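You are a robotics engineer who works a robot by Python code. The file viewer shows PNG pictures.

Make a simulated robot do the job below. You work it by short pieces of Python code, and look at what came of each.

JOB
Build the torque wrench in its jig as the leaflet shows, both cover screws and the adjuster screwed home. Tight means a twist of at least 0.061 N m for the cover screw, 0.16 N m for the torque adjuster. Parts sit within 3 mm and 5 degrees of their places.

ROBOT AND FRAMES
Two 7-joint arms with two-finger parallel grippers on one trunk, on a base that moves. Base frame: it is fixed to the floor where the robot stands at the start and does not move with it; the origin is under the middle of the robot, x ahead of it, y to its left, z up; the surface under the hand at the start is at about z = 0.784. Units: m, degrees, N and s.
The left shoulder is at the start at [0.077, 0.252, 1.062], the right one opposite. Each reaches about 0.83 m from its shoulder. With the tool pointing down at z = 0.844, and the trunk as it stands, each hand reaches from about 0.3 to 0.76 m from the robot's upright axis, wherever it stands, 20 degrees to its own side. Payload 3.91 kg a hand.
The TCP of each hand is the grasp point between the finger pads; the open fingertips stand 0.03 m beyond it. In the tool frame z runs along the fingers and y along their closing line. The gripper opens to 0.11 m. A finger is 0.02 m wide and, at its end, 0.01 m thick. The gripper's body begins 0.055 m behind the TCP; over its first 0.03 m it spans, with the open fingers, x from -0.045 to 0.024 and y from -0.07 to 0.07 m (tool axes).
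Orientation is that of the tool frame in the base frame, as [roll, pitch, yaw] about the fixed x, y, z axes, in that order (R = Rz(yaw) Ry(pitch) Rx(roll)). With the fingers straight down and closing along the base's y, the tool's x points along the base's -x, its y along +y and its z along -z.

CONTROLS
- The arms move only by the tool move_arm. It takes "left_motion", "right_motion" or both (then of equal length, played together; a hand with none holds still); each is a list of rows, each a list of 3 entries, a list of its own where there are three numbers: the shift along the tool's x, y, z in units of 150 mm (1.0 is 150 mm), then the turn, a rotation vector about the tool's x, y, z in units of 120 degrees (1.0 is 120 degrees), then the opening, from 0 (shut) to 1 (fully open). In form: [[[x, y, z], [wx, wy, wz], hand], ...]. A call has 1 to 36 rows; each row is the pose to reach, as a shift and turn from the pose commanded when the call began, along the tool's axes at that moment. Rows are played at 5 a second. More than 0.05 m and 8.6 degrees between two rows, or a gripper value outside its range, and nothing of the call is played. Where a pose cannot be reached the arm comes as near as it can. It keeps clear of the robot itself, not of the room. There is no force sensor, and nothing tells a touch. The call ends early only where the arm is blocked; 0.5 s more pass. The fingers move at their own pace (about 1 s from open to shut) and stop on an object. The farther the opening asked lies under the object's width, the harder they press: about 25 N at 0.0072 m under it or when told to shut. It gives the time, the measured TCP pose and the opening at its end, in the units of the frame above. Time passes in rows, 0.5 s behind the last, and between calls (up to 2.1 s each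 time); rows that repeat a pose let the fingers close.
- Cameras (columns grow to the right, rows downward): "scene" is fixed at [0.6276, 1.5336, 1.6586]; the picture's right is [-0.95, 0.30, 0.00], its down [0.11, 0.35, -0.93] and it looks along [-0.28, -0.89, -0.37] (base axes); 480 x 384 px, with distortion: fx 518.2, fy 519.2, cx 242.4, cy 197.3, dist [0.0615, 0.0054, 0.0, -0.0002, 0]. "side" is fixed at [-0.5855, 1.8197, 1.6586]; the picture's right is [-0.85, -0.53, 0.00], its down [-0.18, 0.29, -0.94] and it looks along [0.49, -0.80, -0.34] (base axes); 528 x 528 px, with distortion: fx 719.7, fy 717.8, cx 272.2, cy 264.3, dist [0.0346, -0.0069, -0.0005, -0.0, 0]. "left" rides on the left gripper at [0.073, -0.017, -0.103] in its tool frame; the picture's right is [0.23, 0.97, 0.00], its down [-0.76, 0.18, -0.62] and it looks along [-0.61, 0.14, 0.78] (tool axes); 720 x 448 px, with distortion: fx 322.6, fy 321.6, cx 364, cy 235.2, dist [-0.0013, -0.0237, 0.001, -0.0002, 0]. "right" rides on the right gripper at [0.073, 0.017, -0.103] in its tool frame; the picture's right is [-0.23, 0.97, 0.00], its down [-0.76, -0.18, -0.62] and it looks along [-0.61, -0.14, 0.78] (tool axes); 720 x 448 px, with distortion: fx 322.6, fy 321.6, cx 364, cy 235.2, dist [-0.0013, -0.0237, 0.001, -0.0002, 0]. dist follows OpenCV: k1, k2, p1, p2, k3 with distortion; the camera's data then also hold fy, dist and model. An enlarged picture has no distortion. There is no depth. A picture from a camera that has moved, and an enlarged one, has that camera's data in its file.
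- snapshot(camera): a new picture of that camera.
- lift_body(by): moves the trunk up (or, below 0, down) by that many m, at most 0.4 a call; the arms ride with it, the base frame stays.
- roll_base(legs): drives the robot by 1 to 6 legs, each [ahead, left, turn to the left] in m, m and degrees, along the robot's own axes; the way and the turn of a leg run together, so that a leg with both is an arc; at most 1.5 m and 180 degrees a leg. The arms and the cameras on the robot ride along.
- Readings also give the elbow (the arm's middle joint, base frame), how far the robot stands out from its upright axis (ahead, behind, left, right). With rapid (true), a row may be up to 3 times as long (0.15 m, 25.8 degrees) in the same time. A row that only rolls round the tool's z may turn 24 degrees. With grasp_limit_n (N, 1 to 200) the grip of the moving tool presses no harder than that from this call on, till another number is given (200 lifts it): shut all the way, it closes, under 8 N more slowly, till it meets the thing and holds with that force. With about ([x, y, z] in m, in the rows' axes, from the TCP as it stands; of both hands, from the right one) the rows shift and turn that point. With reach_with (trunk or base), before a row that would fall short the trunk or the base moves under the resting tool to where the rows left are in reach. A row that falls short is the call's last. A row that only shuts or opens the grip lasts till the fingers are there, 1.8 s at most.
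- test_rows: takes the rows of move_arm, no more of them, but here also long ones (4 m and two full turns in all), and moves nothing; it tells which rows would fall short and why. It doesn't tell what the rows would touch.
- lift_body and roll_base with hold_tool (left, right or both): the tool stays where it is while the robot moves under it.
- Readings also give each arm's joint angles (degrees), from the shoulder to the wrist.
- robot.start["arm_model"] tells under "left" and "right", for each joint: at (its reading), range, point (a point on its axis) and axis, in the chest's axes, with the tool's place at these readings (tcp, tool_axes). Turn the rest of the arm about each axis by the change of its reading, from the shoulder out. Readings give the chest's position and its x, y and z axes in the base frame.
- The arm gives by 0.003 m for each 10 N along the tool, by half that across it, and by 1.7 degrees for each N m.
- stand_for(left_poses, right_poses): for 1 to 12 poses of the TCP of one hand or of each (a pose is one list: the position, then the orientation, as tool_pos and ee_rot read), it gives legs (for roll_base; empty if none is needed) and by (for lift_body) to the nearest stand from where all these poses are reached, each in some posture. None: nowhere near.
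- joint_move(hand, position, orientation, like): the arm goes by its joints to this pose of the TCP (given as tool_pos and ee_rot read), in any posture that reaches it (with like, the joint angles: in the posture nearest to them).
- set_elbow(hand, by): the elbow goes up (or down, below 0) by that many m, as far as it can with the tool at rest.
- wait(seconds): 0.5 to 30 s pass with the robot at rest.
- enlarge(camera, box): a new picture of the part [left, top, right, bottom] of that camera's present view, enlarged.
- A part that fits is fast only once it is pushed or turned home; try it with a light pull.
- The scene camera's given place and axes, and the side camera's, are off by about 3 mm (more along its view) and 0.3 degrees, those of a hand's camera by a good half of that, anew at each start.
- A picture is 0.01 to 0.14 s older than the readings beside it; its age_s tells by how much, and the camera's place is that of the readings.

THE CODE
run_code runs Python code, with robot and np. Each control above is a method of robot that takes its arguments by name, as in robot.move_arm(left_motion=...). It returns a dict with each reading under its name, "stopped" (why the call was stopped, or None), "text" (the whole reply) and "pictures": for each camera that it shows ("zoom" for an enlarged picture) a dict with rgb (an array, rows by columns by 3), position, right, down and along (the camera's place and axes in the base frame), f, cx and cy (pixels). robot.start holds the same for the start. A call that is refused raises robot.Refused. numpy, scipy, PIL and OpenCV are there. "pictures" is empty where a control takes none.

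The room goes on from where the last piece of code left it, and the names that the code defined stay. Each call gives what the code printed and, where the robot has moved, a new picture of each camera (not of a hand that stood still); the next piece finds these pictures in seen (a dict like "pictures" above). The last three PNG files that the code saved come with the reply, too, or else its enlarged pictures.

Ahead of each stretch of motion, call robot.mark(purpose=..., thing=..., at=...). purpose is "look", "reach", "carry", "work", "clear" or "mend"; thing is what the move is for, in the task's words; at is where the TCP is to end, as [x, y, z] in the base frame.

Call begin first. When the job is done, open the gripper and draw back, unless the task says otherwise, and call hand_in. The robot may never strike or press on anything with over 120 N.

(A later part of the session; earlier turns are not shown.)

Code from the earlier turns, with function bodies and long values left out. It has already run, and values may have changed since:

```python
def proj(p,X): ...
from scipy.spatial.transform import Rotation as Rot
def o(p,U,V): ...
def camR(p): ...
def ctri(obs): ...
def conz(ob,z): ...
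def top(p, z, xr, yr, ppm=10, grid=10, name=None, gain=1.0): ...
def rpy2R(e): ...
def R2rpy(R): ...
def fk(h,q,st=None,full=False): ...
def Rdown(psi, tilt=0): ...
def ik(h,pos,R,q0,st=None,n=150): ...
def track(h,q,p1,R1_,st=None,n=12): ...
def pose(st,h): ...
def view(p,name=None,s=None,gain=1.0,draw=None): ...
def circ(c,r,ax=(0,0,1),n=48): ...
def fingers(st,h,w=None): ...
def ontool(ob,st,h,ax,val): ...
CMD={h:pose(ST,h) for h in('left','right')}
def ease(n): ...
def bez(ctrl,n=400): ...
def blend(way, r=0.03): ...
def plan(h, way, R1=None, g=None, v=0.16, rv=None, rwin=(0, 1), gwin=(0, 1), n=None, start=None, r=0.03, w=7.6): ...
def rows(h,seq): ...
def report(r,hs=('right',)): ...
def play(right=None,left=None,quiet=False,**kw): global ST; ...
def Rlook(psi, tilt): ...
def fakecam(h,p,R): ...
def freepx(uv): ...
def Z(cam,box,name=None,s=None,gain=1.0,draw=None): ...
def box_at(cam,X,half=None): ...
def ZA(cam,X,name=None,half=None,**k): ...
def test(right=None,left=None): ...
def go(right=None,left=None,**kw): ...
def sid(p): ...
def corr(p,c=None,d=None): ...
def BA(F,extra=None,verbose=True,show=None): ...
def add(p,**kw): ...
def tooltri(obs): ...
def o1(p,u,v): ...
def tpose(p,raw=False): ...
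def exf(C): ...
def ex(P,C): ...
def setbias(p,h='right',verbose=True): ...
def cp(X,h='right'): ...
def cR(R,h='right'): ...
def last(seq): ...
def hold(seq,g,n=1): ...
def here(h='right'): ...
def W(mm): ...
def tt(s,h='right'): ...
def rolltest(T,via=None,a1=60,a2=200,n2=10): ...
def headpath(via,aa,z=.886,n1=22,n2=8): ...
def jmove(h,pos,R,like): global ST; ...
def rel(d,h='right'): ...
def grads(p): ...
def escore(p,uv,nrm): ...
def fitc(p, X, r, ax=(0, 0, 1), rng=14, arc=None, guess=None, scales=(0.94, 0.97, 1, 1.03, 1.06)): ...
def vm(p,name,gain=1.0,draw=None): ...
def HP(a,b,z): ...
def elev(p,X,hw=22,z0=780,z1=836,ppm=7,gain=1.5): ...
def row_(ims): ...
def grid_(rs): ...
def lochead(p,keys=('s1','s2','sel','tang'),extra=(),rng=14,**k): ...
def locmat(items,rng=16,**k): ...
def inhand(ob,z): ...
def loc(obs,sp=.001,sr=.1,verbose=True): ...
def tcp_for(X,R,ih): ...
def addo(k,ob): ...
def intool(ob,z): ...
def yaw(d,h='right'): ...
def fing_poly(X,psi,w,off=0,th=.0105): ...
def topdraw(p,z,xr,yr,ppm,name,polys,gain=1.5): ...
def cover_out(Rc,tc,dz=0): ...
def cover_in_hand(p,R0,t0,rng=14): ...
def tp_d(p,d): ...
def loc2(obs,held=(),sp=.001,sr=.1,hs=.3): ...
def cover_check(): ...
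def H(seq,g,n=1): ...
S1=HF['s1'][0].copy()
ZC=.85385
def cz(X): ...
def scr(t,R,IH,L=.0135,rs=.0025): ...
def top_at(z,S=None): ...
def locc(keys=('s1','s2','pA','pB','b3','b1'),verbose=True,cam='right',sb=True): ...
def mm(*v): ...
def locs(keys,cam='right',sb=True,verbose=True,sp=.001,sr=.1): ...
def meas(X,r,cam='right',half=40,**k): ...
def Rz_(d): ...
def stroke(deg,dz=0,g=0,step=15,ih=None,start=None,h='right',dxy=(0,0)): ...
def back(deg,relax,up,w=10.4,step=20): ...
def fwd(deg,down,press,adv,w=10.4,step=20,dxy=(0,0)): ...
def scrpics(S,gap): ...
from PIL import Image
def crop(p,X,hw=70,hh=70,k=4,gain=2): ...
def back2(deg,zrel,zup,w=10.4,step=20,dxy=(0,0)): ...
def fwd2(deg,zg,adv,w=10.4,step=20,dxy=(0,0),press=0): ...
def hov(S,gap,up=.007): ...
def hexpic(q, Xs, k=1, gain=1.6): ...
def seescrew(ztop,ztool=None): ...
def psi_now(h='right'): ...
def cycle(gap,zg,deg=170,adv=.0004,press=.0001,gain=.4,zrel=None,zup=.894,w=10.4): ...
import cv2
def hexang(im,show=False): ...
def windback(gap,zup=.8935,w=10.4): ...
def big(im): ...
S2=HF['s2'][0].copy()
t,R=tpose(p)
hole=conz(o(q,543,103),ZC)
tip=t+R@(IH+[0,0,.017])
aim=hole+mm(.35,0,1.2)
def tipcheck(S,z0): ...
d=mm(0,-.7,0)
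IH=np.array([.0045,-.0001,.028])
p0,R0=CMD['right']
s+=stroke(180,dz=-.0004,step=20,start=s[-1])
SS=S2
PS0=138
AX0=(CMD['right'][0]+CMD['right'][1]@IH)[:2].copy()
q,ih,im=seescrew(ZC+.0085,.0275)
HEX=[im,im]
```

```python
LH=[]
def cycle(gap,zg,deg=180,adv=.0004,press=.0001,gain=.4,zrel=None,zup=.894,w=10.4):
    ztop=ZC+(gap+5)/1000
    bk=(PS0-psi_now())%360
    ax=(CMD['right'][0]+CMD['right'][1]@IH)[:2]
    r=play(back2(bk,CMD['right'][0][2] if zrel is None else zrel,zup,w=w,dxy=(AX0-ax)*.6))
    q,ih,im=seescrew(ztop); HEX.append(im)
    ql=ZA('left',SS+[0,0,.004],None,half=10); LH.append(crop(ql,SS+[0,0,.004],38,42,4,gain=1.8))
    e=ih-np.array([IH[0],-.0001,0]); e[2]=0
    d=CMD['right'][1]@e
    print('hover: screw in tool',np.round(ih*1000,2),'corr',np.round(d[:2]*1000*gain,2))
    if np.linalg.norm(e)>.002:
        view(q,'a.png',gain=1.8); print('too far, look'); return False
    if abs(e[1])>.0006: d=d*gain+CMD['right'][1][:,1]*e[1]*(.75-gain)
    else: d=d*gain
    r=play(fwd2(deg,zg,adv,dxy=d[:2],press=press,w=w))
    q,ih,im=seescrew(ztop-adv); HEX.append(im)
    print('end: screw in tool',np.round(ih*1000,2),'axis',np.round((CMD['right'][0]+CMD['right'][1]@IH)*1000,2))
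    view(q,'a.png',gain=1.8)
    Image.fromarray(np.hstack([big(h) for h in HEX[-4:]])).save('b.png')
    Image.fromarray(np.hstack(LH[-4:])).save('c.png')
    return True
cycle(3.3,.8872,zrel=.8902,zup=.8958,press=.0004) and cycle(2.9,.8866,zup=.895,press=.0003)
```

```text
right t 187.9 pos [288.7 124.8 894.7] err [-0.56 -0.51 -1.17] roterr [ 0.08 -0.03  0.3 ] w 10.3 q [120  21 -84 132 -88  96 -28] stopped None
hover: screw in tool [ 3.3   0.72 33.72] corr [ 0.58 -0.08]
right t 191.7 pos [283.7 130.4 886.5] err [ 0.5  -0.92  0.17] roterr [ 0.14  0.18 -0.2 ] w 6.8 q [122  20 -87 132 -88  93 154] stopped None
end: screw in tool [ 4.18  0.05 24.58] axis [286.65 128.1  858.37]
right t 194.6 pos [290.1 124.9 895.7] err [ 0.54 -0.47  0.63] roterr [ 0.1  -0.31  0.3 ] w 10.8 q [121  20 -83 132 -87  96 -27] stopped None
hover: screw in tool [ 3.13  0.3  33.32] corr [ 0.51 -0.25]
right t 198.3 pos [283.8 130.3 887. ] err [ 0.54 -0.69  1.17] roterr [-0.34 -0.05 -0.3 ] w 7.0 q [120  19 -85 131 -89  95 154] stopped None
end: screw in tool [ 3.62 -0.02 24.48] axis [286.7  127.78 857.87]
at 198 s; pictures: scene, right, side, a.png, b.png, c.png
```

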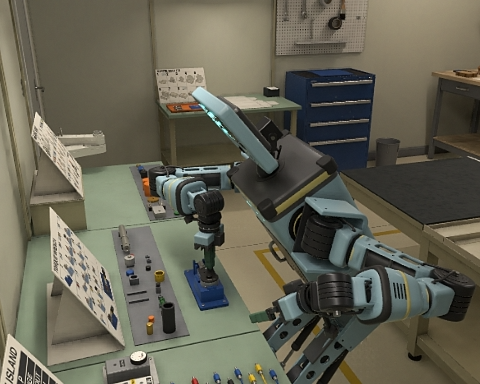

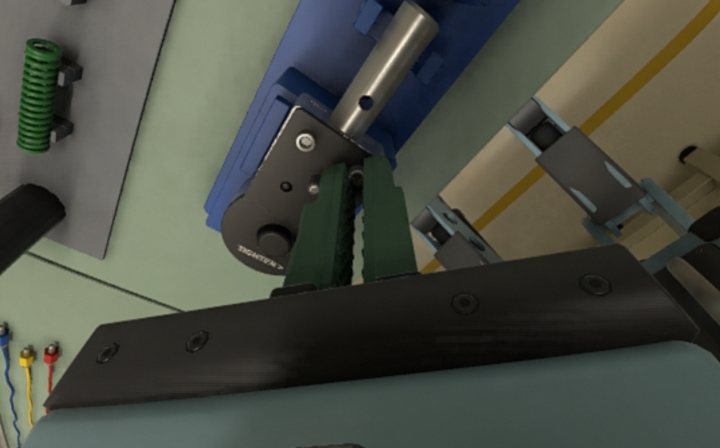

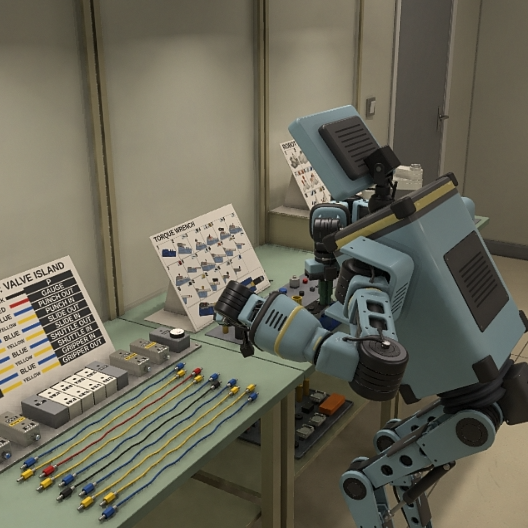

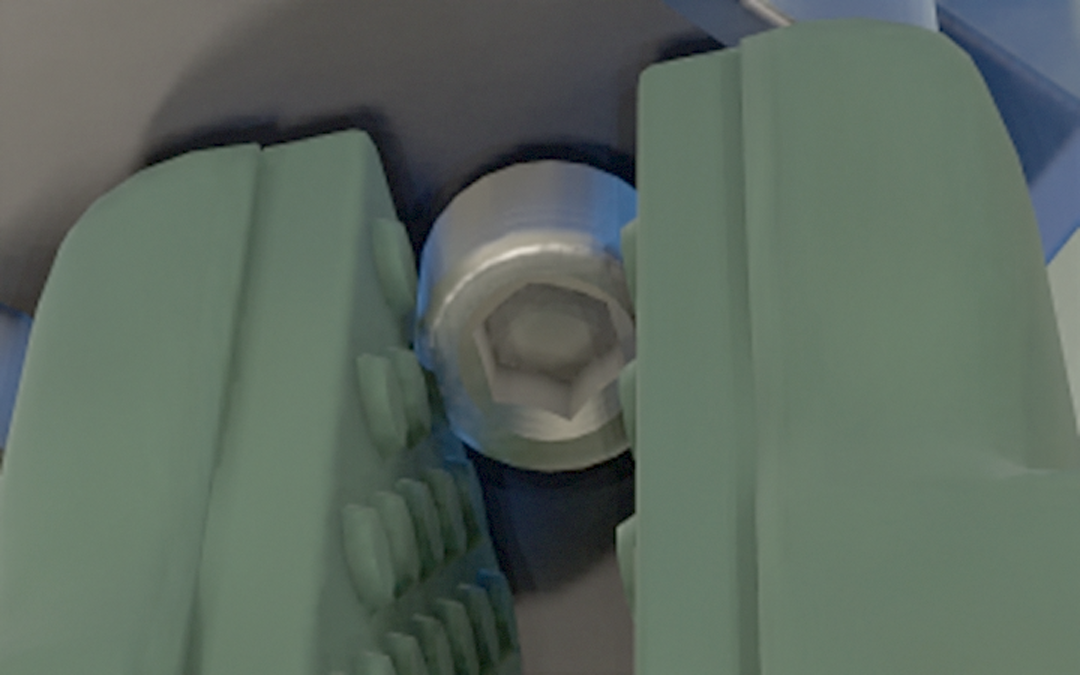

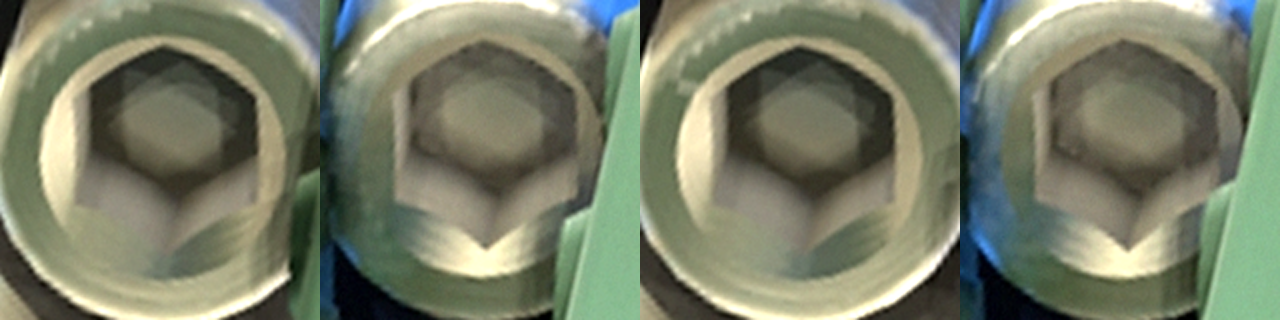

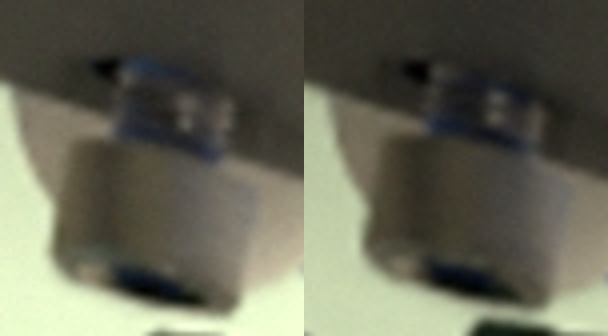

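```python
AX0=np.array([.2868,.1273])
cycle(2.6,.8862,zup=.8945,press=.0002) and cycle(2.2,.8858,zup=.894) and cycle(1.8,.8855,zup=.894)
```

```text
right t 201.3 pos [290.4 125.2 895.3] err [0.26 0.37 0.73] roterr [-0.26 -0.26  0.5 ] w 10.9 q [119  20 -82 131 -88  98 -28] stopped None
hover: screw in tool [ 4.43 -0.05 33.12] corr [ 0.03 -0.  ]
right t 205.1 pos [284.  130.7 886.1] err [ 0.65 -0.01  0.57] roterr [-0.21  0.1  -0.2 ] w 6.9 q [119  19 -84 131 -89  97 155] stopped None
end: screw in tool [ 4.59  0.01 24.48] axis [286.79 127.49 857.57]
right t 208.0 pos [289.9 125.7 893.5] err [-0.28  0.98 -0.57] roterr [-0.06  0.1   0.2 ] w 11.0 q [117  20 -81 131 -89 100 -28] stopped None
hover: screw in tool [ 3.97  0.03 33.02] corr [ 0.19 -0.1 ]
right t 211.8 pos [283.8 131.2 886.1] err [0.25 0.71 0.87] roterr [ 0.01  0.04 -0.2 ] w 7.0 q [116  19 -82 131 -90  99 154] stopped None
end: screw in tool [ 5.61  0.06 24.58] axis [286.99 127.27 857.27]
right t 214.7 pos [291.1 123.8 893.8] err [ 0.84 -0.83 -0.27] roterr [0.08 0.11 0.2 ] w 10.8 q [118  21 -82 131 -88  98 -28] stopped None
hover: screw in tool [ 4.5   0.4  33.42] corr [0.13 0.15]
right t 218.4 pos [283.3 130.9 885.4] err [-0.27  0.25  0.47] roterr [ 0.02 -0.25 -0.1 ] w 6.9 q [118  19 -84 132 -90  97 154] stopped None
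end: screw in tool [ 4.98  0.06 24.68] axis [287.01 127.44 856.97]
at 218 s; pictures: scene, side, a.png, b.png, c.png
```

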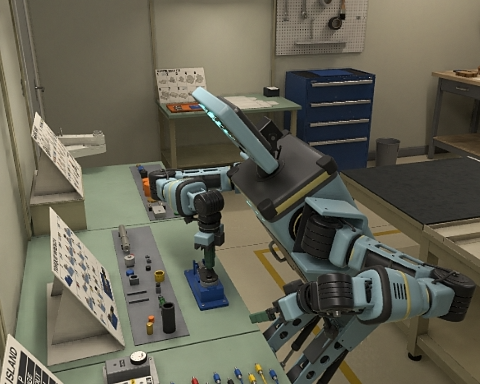

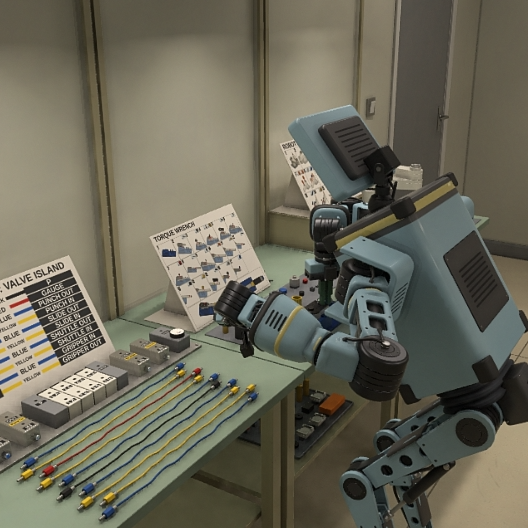

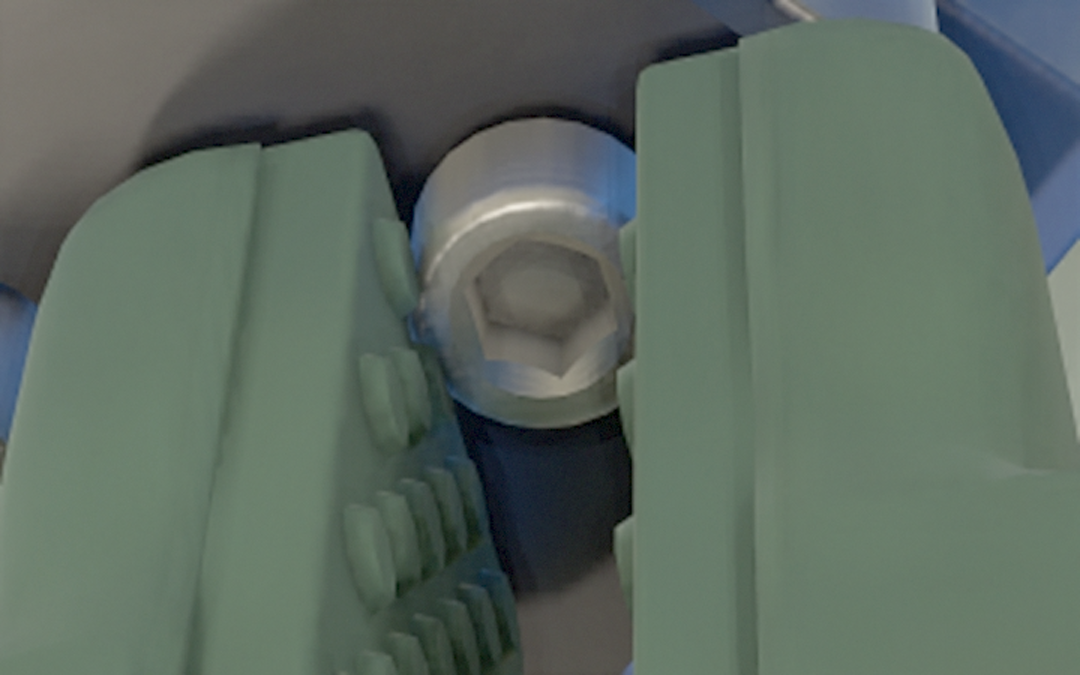

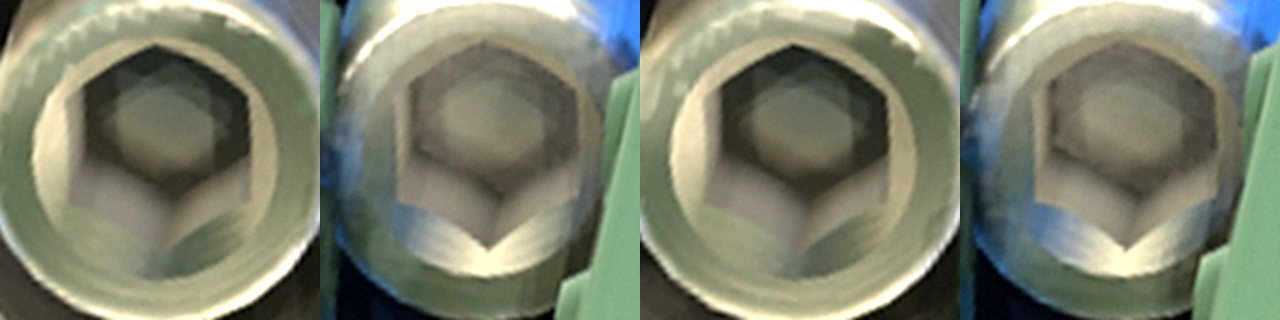

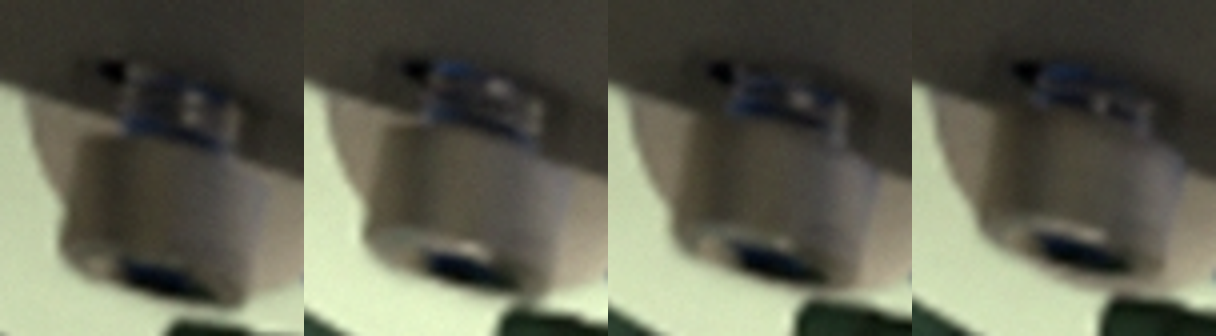

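```python
cycle(1.7,.8853,zup=.894,adv=.0003) and cycle(1.3,.8852,zup=.8938,adv=.0003,press=0) and cycle(.9,.8850,zup=.8938,adv=.0002,press=0)
```

```text
right t 221.3 pos [290.  125.3 894.3] err [-0.26  0.6   0.23] roterr [ 0.02 -0.11  0.2 ] w 10.8 q [117  20 -81 131 -89 100 -27] stopped None
hover: screw in tool [ 3.86  0.39 33.52] corr [ 0.32 -0.03]
right t 225.3 pos [285.  129.8 885.6] err [ 1.24 -0.75  0.77] roterr [-0.19 -0.19 -0.6 ] w 6.7 q [115  19 -81 132 -90 100 155] stopped None
end: screw in tool [ 5.34  0.04 24.58] axis [287.2  127.33 856.87]
right t 228.1 pos [289.8 125.2 894.6] err [-0.54  0.54  0.73] roterr [0.01 0.04 0.1 ] w 11.0 q [117  20 -81 131 -89  99 -27] stopped None
hover: screw in tool [ 4.45 -0.42 33.72] corr [-0.07 -0.11]
right t 231.9 pos [284.4 129.5 884.8] err [ 0.95 -0.92 -0.03] roterr [-0.21  0.09 -0.  ] w 7.0 q [117  19 -83 131 -90  98 154] stopped None
end: screw in tool [ 4.4   0.01 24.98] axis [286.89 127.2  856.87]
right t 234.7 pos [290.8 125.2 893.7] err [ 0.58  0.59 -0.17] roterr [ 0.03 -0.25  0.3 ] w 10.7 q [119  21 -83 131 -88  97 -28] stopped None
hover: screw in tool [ 5.18 -0.09 34.12] corr [-0.2   0.18]
right t 238.4 pos [284.9 130.7 883.9] err [ 1.71  0.04 -0.83] roterr [-0.06 -0.04  0.1 ] w 7.1 q [119  19 -85 132 -89  96 154] stopped None
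end: screw in tool [ 4.8  -0.02 25.18] axis [286.64 127.45 856.77]
at 238 s; pictures: scene, side, a.png, b.png, c.png
```

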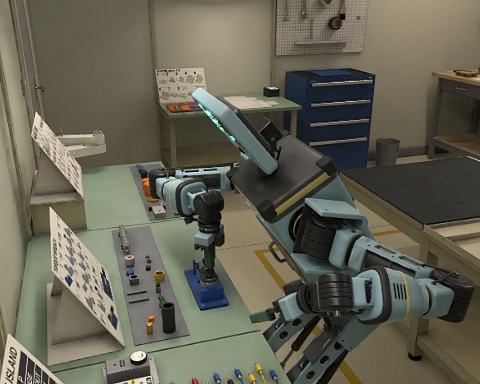

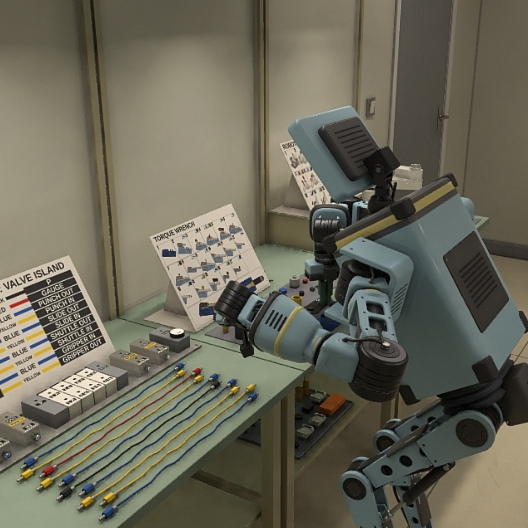

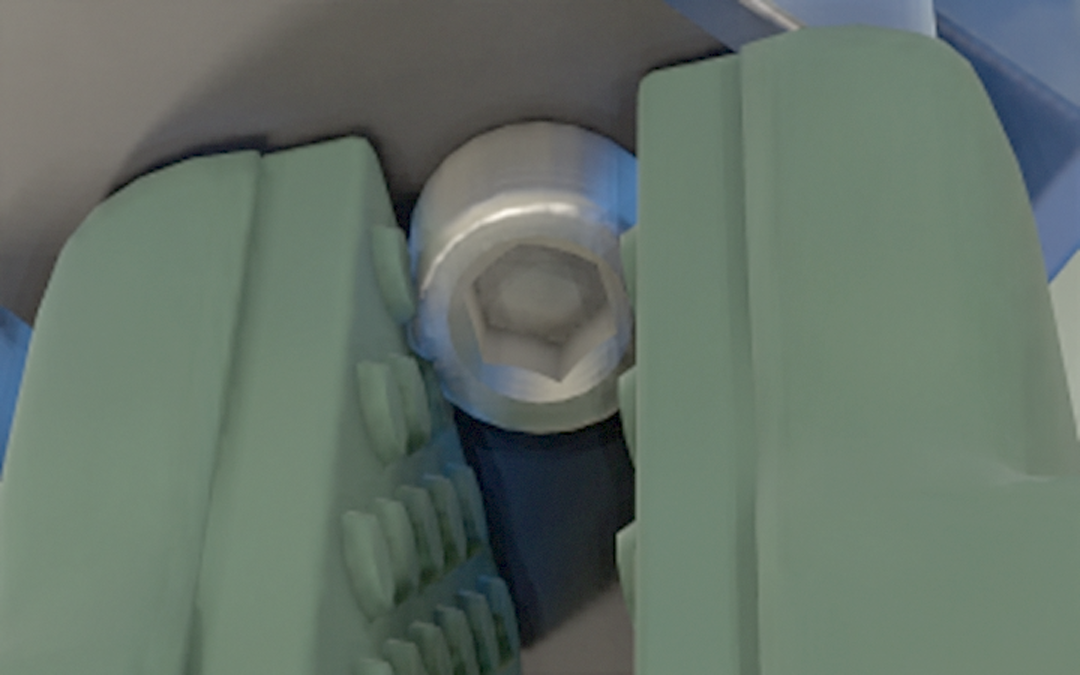

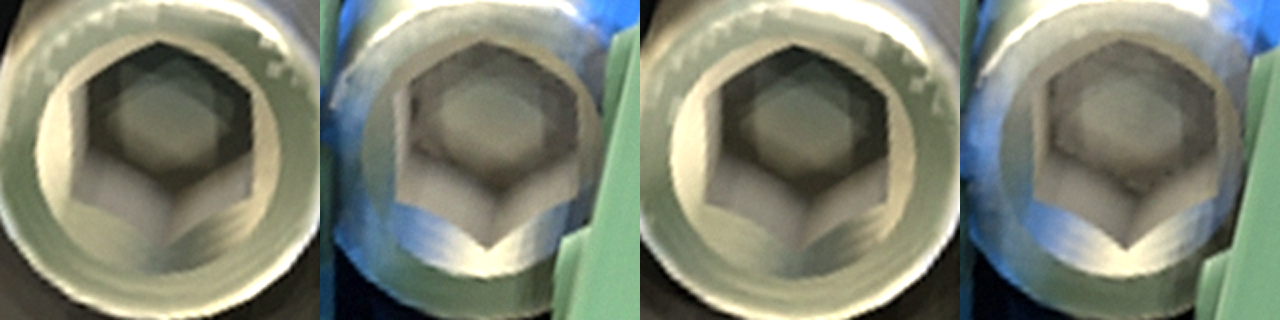

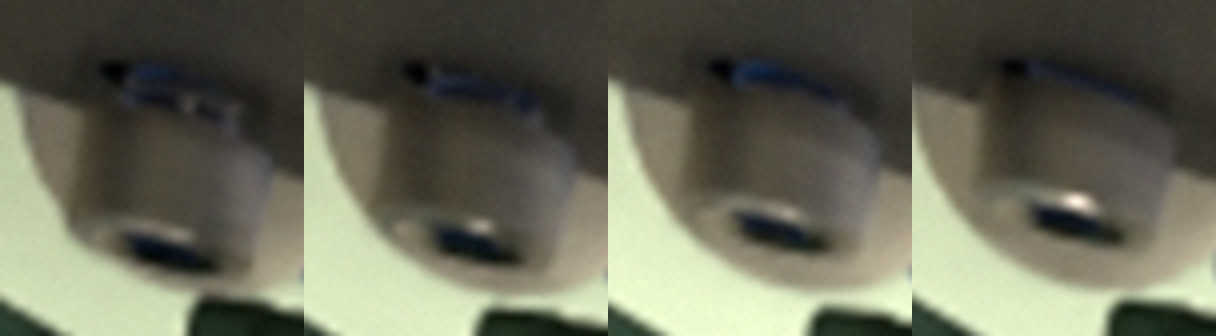

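```python
cycle(.5,.8849,deg=165,zup=.8935,adv=.0002,press=0) and cycle(.15,.8848,deg=165,zup=.8935,adv=.0001,press=0)
```

```text
right t 241.3 pos [289.9 125.2 892.7] err [-0.21  0.5  -0.87] roterr [ 0.02 -0.25  0.1 ] w 10.9 q [118  20 -82 131 -89  98 -27] stopped None
hover: screw in tool [ 4.1   0.2  34.22] corr [ 0.2  -0.02]
right t 245.2 pos [283.6 128.9 884.1] err [ 0.75 -0.68 -0.54] roterr [-0.19 -0.11 -0.2 ] w 6.8 q [117  19 -84 132 -90  98 139] stopped None
end: screw in tool [ 4.4   0.06 25.49] axis [286.93 127.34 856.67]
right t 248.1 pos [291.2 124.5 894.2] err [ 0.97 -0.16  0.64] roterr [ 0.02 -0.25  0.  ] w 11.2 q [116  20 -81 131 -89 100 -27] stopped None
hover: screw in tool [ 4.57 -0.28 34.56] corr [-0.07 -0.03]
right t 251.8 pos [284.1 128.9 885.9] err [ 1.4  -0.62  1.26] roterr [-0.14 -0.02 -0.1 ] w 7.6 q [116  19 -82 132 -90 100 139] stopped None
end: screw in tool [ 3.63 -0.15 25.74] axis [286.78 127.28 856.67]
at 252 s; pictures: scene, right, side, a.png, b.png, c.png
```

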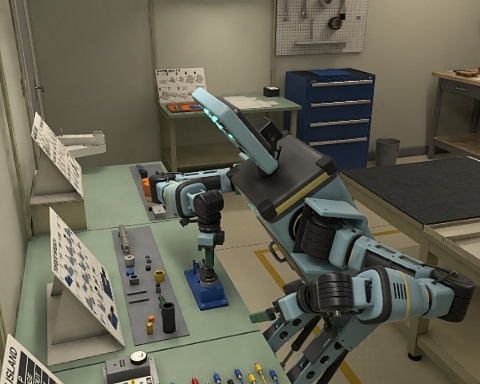

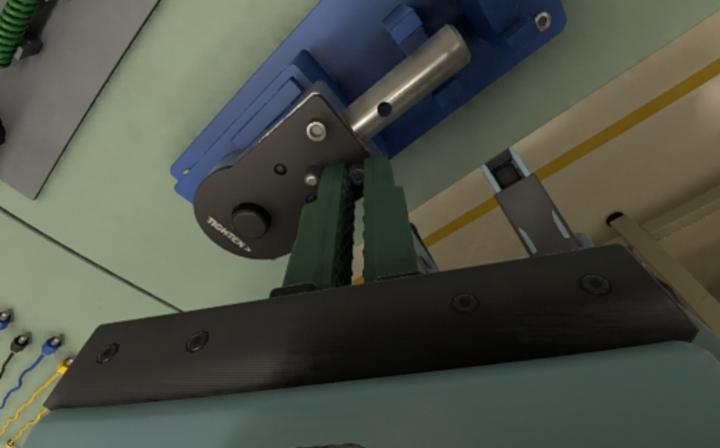

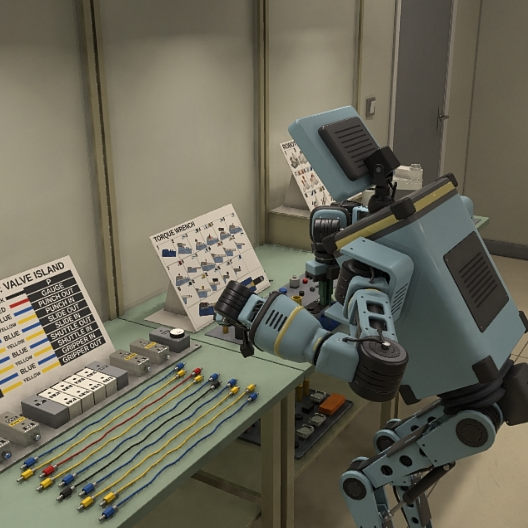

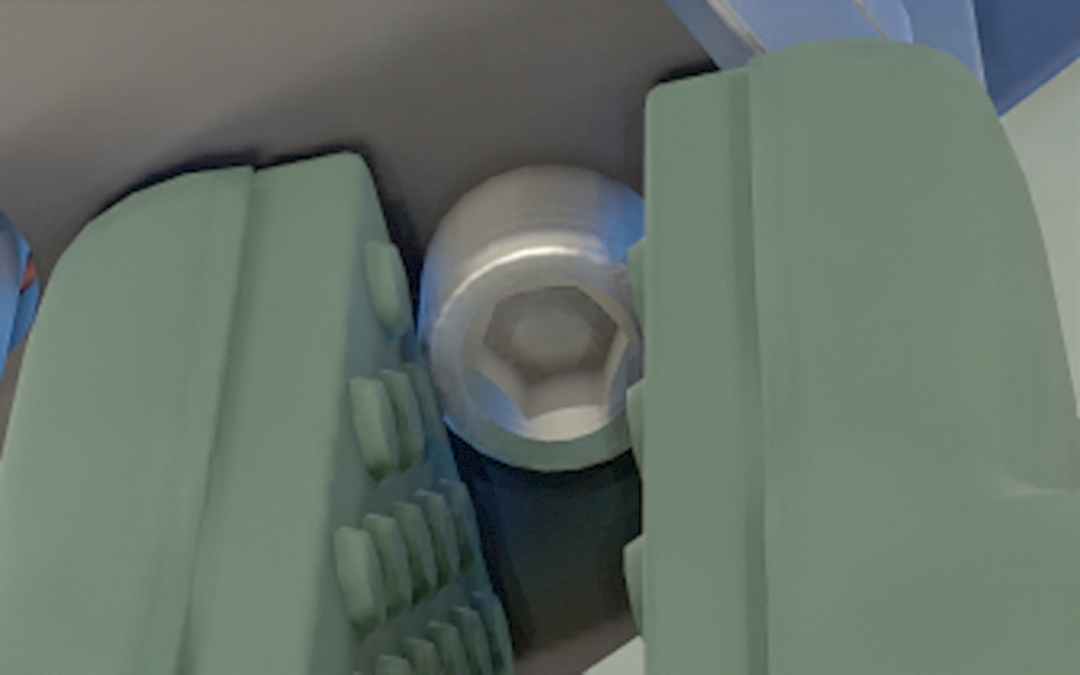

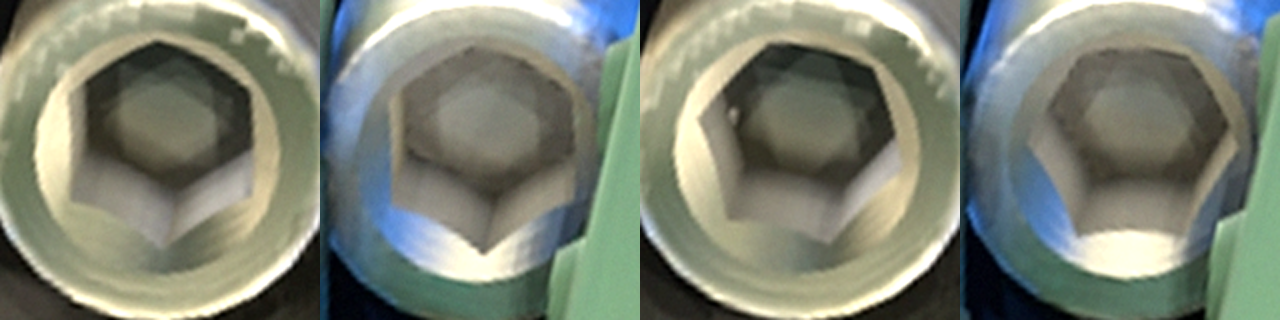

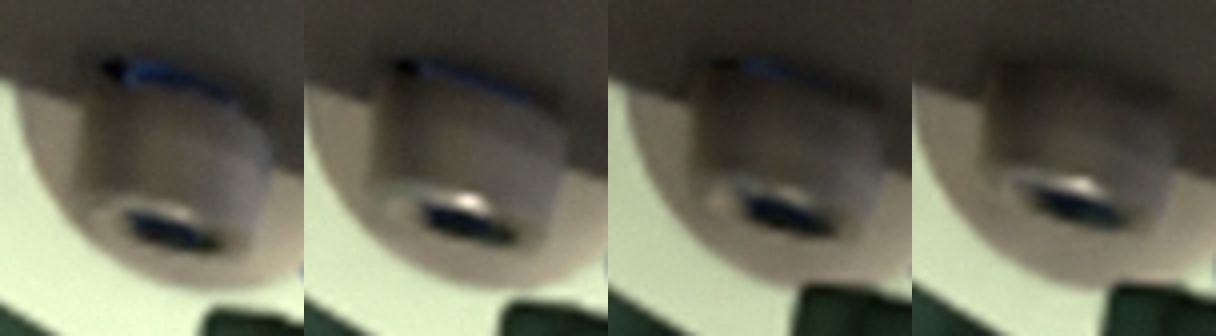

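```python
r=play(stroke(22,step=5))
q,ih,im=seescrew(ZC+.005); HEX.append(im); print(ih*1000)
view(q,'a.png',gain=1.8)
Image.fromarray(np.hstack([big(h) for h in HEX[-3:]])).save('b.png')
q2=ZA('scene',S2+[.01,.02,.004],'c.png',half=14,gain=2.0)
```

```text
right t 253.3 pos [284.8 130.3 884.9] err [ 1.08 -0.59  0.27] roterr [-0.28 -0.02 -0.1 ] w 7.2 q [116  18 -81 131 -90 100 162] stopped None
[ 4.7118 -0.001  25.7798]
at 253 s; pictures: scene, right, side, a.png, b.png, c.png
```

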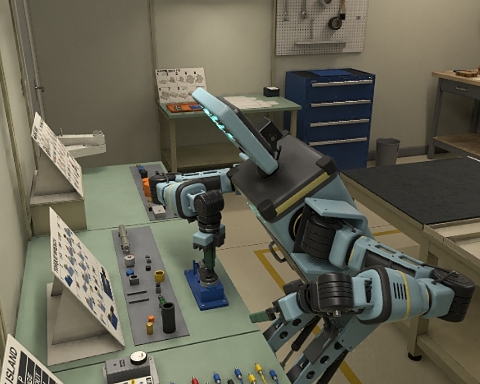

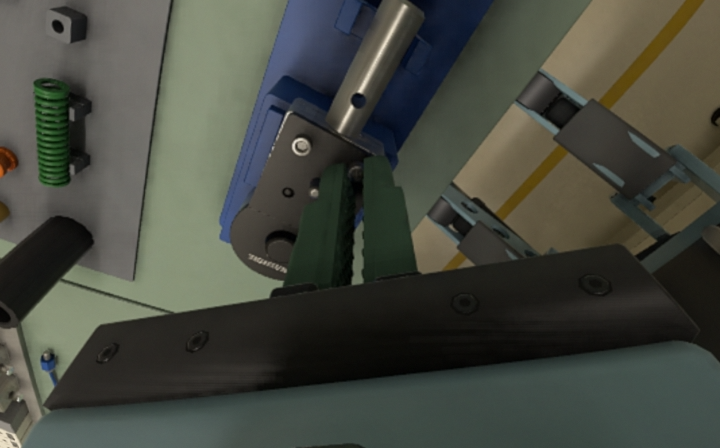

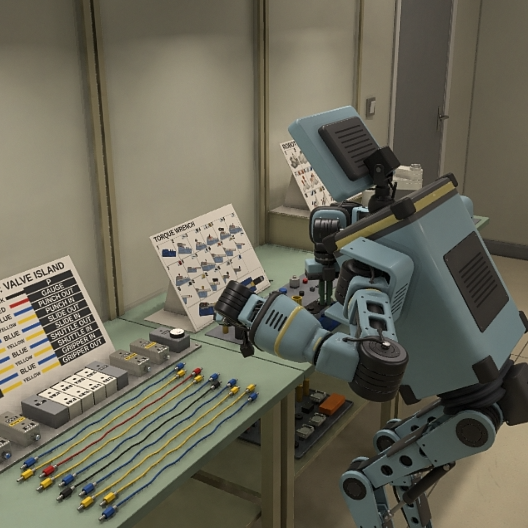

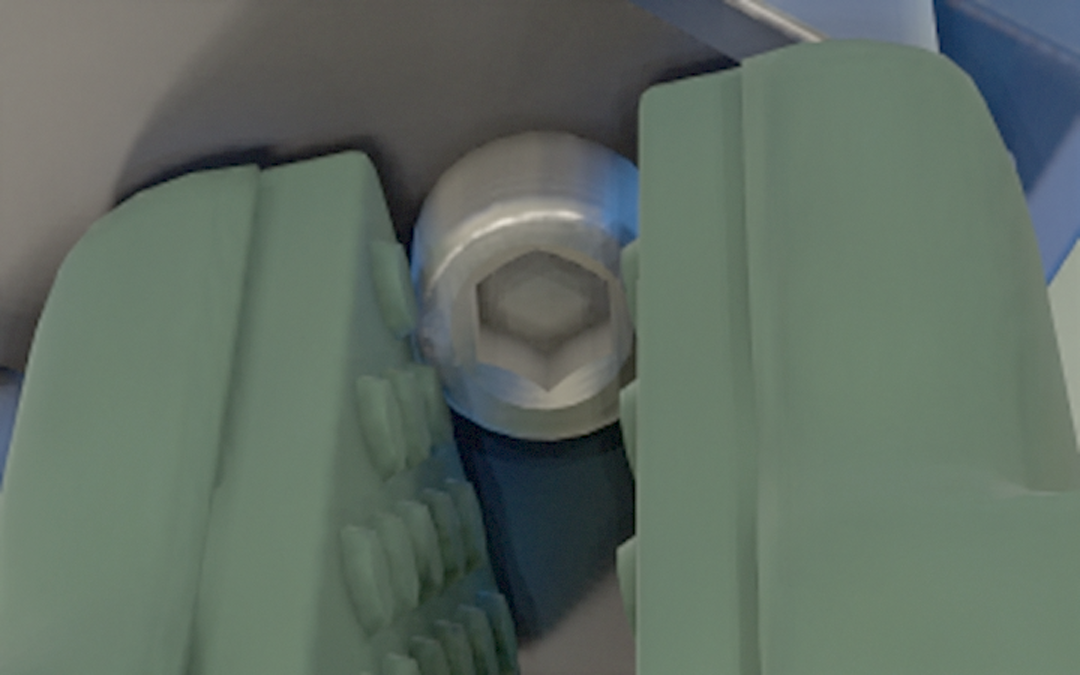

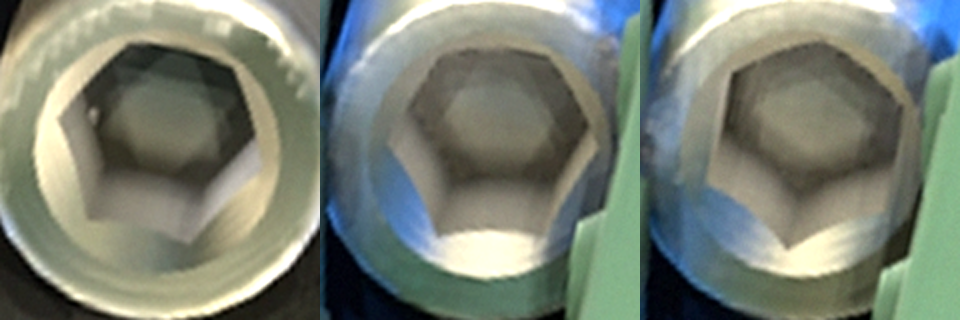

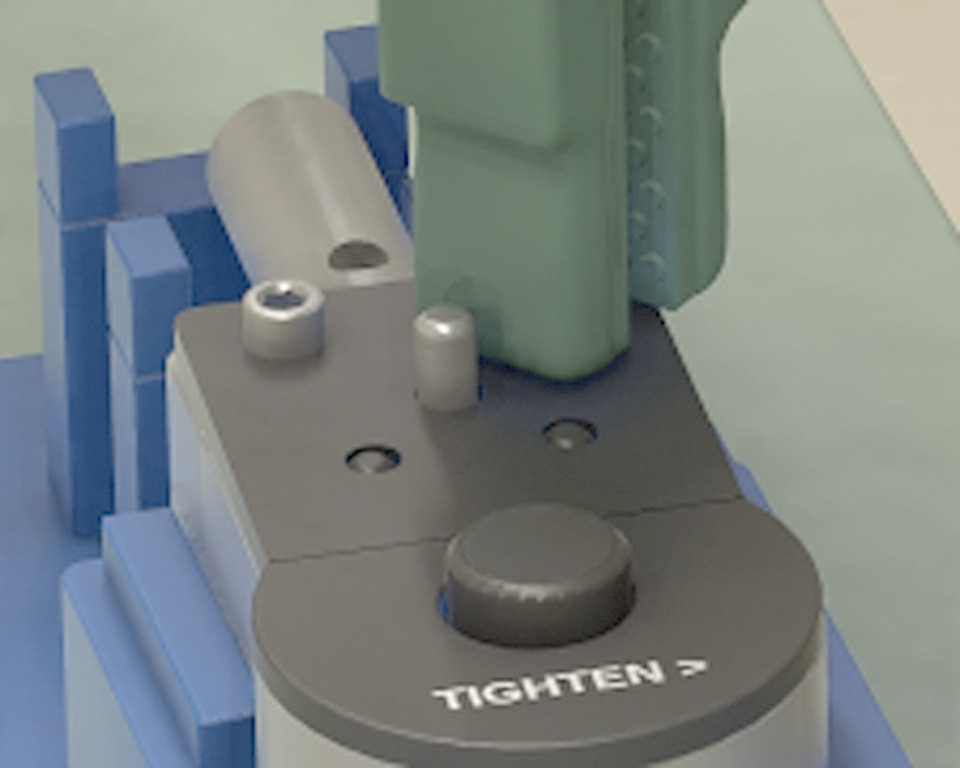

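```python
BOX=[([10,70,130,195],.795),([20,0,140,75],.795),([80,230,200,305],.784),([320,0,440,75],.83),([490,55,610,130],.15),([405,180,525,255],.15),([10,325,90,400],.79),([560,130,680,205],.25)]
def shots(BOX):
    return [Z('right',b,None) for b,z in BOX]
def twist(A,B,BOX):
    rowsA=[];rhs=[]
    t,R=tpose(A[0],raw=True) if False else tpose(A[0])
    for a,b,(bx,z) in zip(A,B,BOX):
        ga=cv2.GaussianBlur(a['rgb'].astype(np.float32).mean(2),(0,0),1.5); gb=cv2.GaussianBlur(b['rgb'].astype(np.float32).mean(2),(0,0),1.5)
        ga8=np.clip((ga-ga.mean())/ga.std()*45+128,0,255).astype(np.uint8); gb8=np.clip((gb-gb.mean())/gb.std()*45+128,0,255).astype(np.uint8)
        pts=cv2.goodFeaturesToTrack(ga8,14,.12,35,blockSize=15)
        if pts is None: continue
        p1,st,er=cv2.calcOpticalFlowPyrLK(ga8,gb8,pts,None,winSize=(51,51),maxLevel=3)
        d=(p1-pts).reshape(-1,2); ok=st.ravel()==1
        med=np.median(d[ok],0); ok&=np.linalg.norm(d-med,axis=1)<2.5
        print(bx,ok.sum(),np.round(med,2))
        ca=corr(a)
        for u,dd in zip(pts.reshape(-1,2)[ok],d[ok]):
            Xw=conz((a,u[0],u[1]),z)
            J=np.zeros((2,6)); u0=np.array(proj(ca,Xw)).ravel()
            for k in range(6):
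                e=np.zeros(6); e[k]=1e-4
                D=Rot.from_rotvec(R@e[3:]).as_matrix()
                X2=t+D.T@(Xw-t-R@e[:3])
                J[:,k]=(np.array(proj(ca,X2)).ravel()-u0)/1e-4
            rowsA.append(J); rhs.append(dd)
    J=np.vstack(rowsA); y=np.hstack(rhs); w=np.ones(len(y))
    for it in range(6):
        x=np.linalg.lstsq(J*w[:,None],y*w,rcond=None)[0]; res=y-J@x; w=1/np.sqrt(1+(res/.5)**2)
    cov=np.linalg.inv((J*w[:,None]).T@(J*w[:,None]))*np.mean((res*w)**2)
    print('shift mm (tool)',np.round(x[:3]*1000,3),'turn deg',np.round(np.degrees(x[3:]),3),'+-',np.round(np.degrees(np.sqrt(np.diag(cov))[3:]),3),'rms',np.sqrt(np.mean((res*w)**2)))
    return x
A=shots(BOX)
robot.mark(purpose='clear',thing='cover screw',at=[float(v) for v in CMD['right'][0]+[0,0,.009]])
p0,R0=CMD['right']
r=play([(p0,R0,10/110)])
B=shots(BOX)
x=twist(A,B,BOX)
```

```text
right t 254.0 pos [284.9 130.6 885. ] err [ 1.18 -0.29  0.37] roterr [-0.07 -0.1   0.2 ] w 9.9 q [116  19 -81 132 -90 100 161] stopped None
[10, 70, 130, 195] 14 [ 0.26 -8.44]
[20, 0, 140, 75] 4 [  2.18 -13.15]
[80, 230, 200, 305] 1 [ -2.33 -10.59]
[320, 0, 440, 75] 9 [ 8.44 -5.72]
[490, 55, 610, 130] 10 [3.2  2.32]
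[405, 180, 525, 255] 12 [-0.88 -0.69]
[10, 325, 90, 400] 12 [ -4.88 -13.22]
[560, 130, 680, 205] 11 [-0.31  4.94]
shift mm (tool) [-0.209 -0.176 -0.163] turn deg [ 0.168 -0.076 -0.273] +- [0.001 0.002 0.001] rms 0.23251556267548465
at 254 s; pictures: scene, side, 906_zoom.png, 907_zoom.png, 908_zoom.png
```

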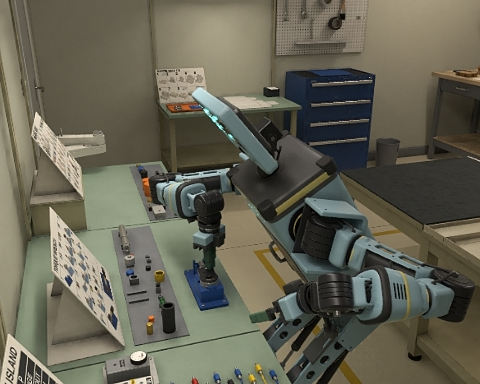

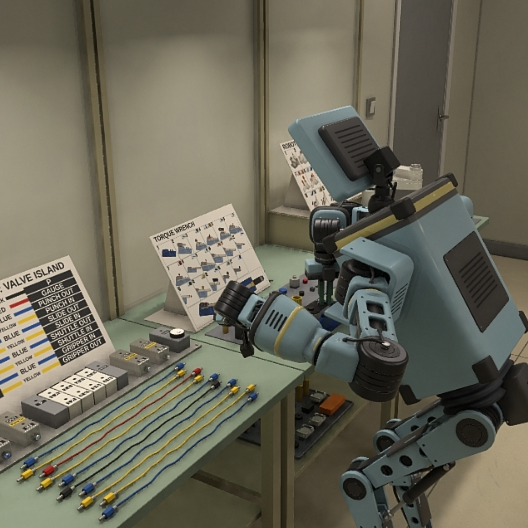

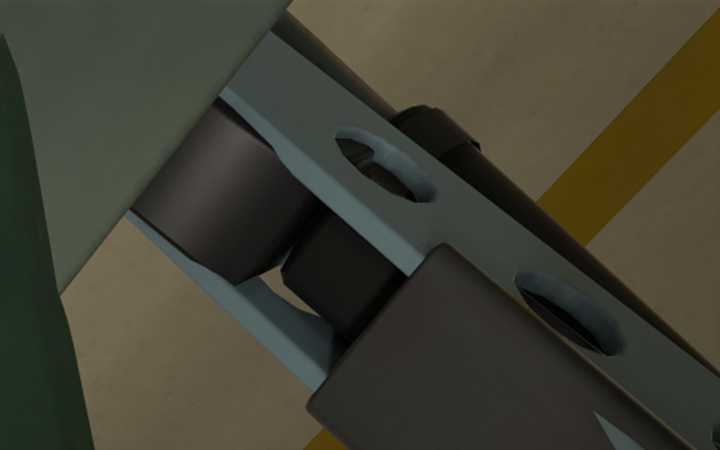

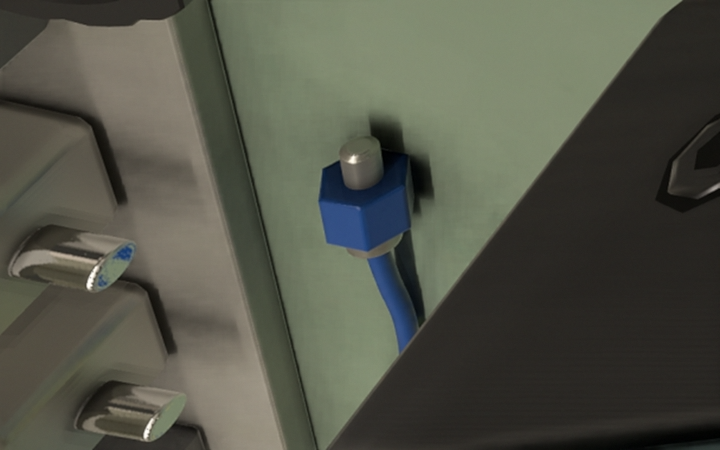

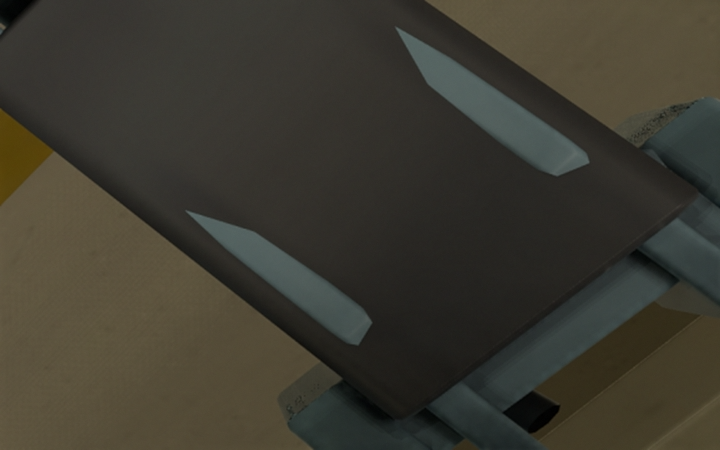

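```python
IH=np.array([.0048,-.0001,.026])
SS=S1; PS0=222; AX0=np.array([.3124,.1270])
p0,R0=CMD['right']; g=10.6/110
bk=(222-psi_now())%360; print(bk)
R1=R0@Rz_(-bk)
p1=np.array([AX0[0],AX0[1],0])-R1@IH; p1[2]=.8945
robot.mark(purpose='reach',thing='cover screw',at=[float(p1[0]),float(p1[1]),.885])
pu=p0.copy(); pu[2]=.8945
s=[(p0+[0,0,.005],R0,g),(pu,R0,g)]
n=18
w=np.ones(n); w[0]=w[-1]=.6; f=np.cumsum(w)/w.sum()
s+=[(pu+(p1-pu)*a,R0@Rz_(-bk*a),g) for a in f]
print(np.linalg.norm(p1-pu)/w.sum()*1000,bk/w.sum())
r=play(s)
q,ih,im=seescrew(ZC+.0052); HEX=[im]; print(ih*1000)
view(q,'a.png',gain=1.8)
q1=ZA('left',S1+[-.013,0,.004],'b.png',half=10,gain=2.0)
```

```text
270.99997936076664
1.8691023229139605 15.755812753532942
right t 258.4 pos [316.2 129.3 894.1] err [ 0.33 -1.25 -0.4 ] roterr [ 0.06 -0.26  0.3 ] w 9.9 q [ 117   20  -81  127  -90   99 -116] stopped None
[ 4.8238  0.2328 35.45  ]
at 258 s; pictures: scene, right, side, a.png, b.png
```

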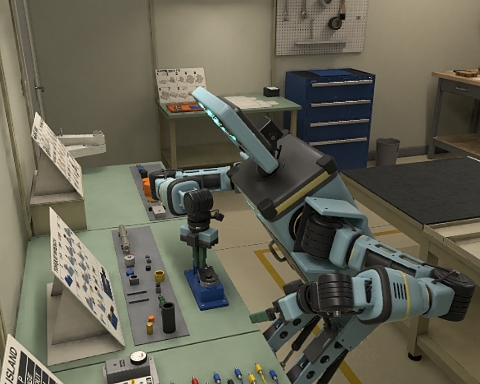

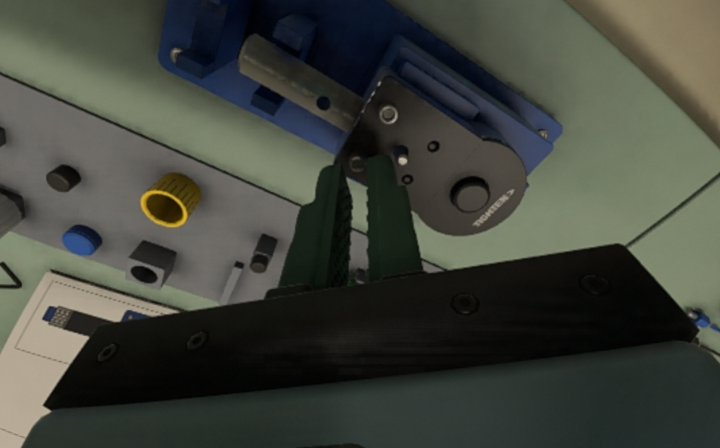

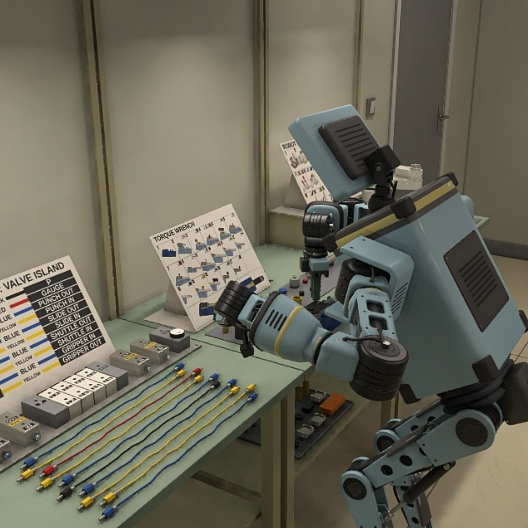

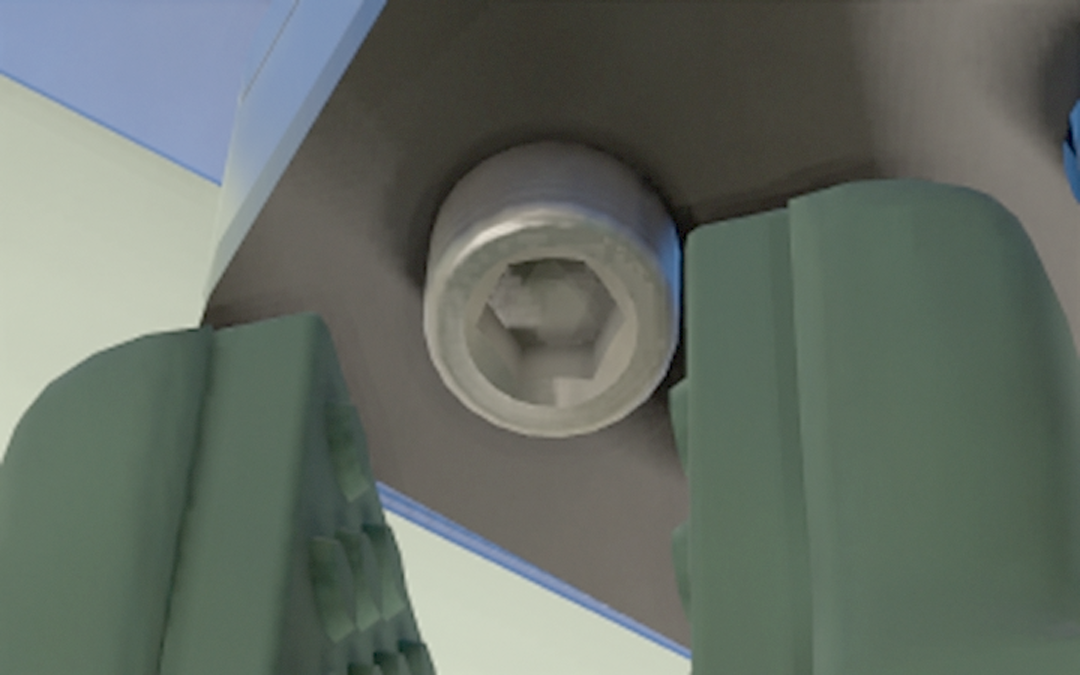

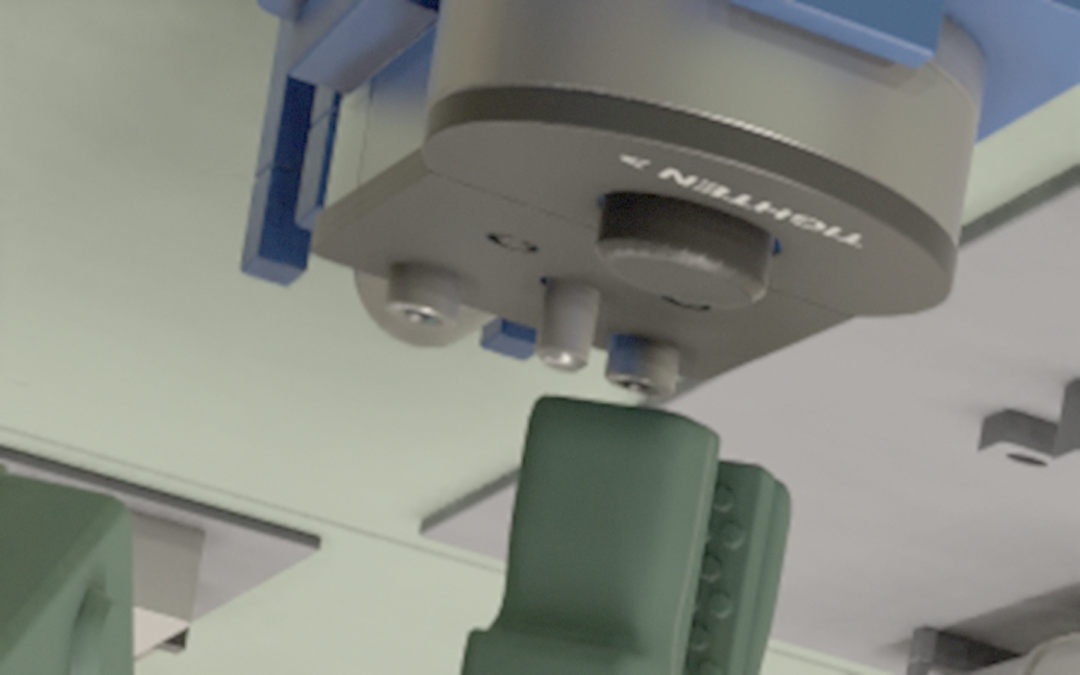

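```python
robot.mark(purpose='work',thing='cover screw',at=[.3095,.123,.885])
d=CMD['right'][1]@mm(0,.25,0)
r=play(fwd2(160,.8848,.0001,dxy=d[:2],w=10.6))
q,ih,im=seescrew(ZC+.005); HEX.append(im); print(ih*1000)
view(q,'a.png',gain=1.8)
Image.fromarray(np.hstack([big(h) for h in HEX[-3:]])).save('b.png')
```

```text
right t 261.9 pos [309.2 122.8 889. ] err [-0.84 -0.36  4.23] roterr [0.35 0.07 0.4 ] w 0.0 q [115  22 -80 128 -91 100  44] stopped None
[ 5.0513 -0.9345 25.9195]
at 262 s; pictures: scene, right, side, a.png, b.png
```

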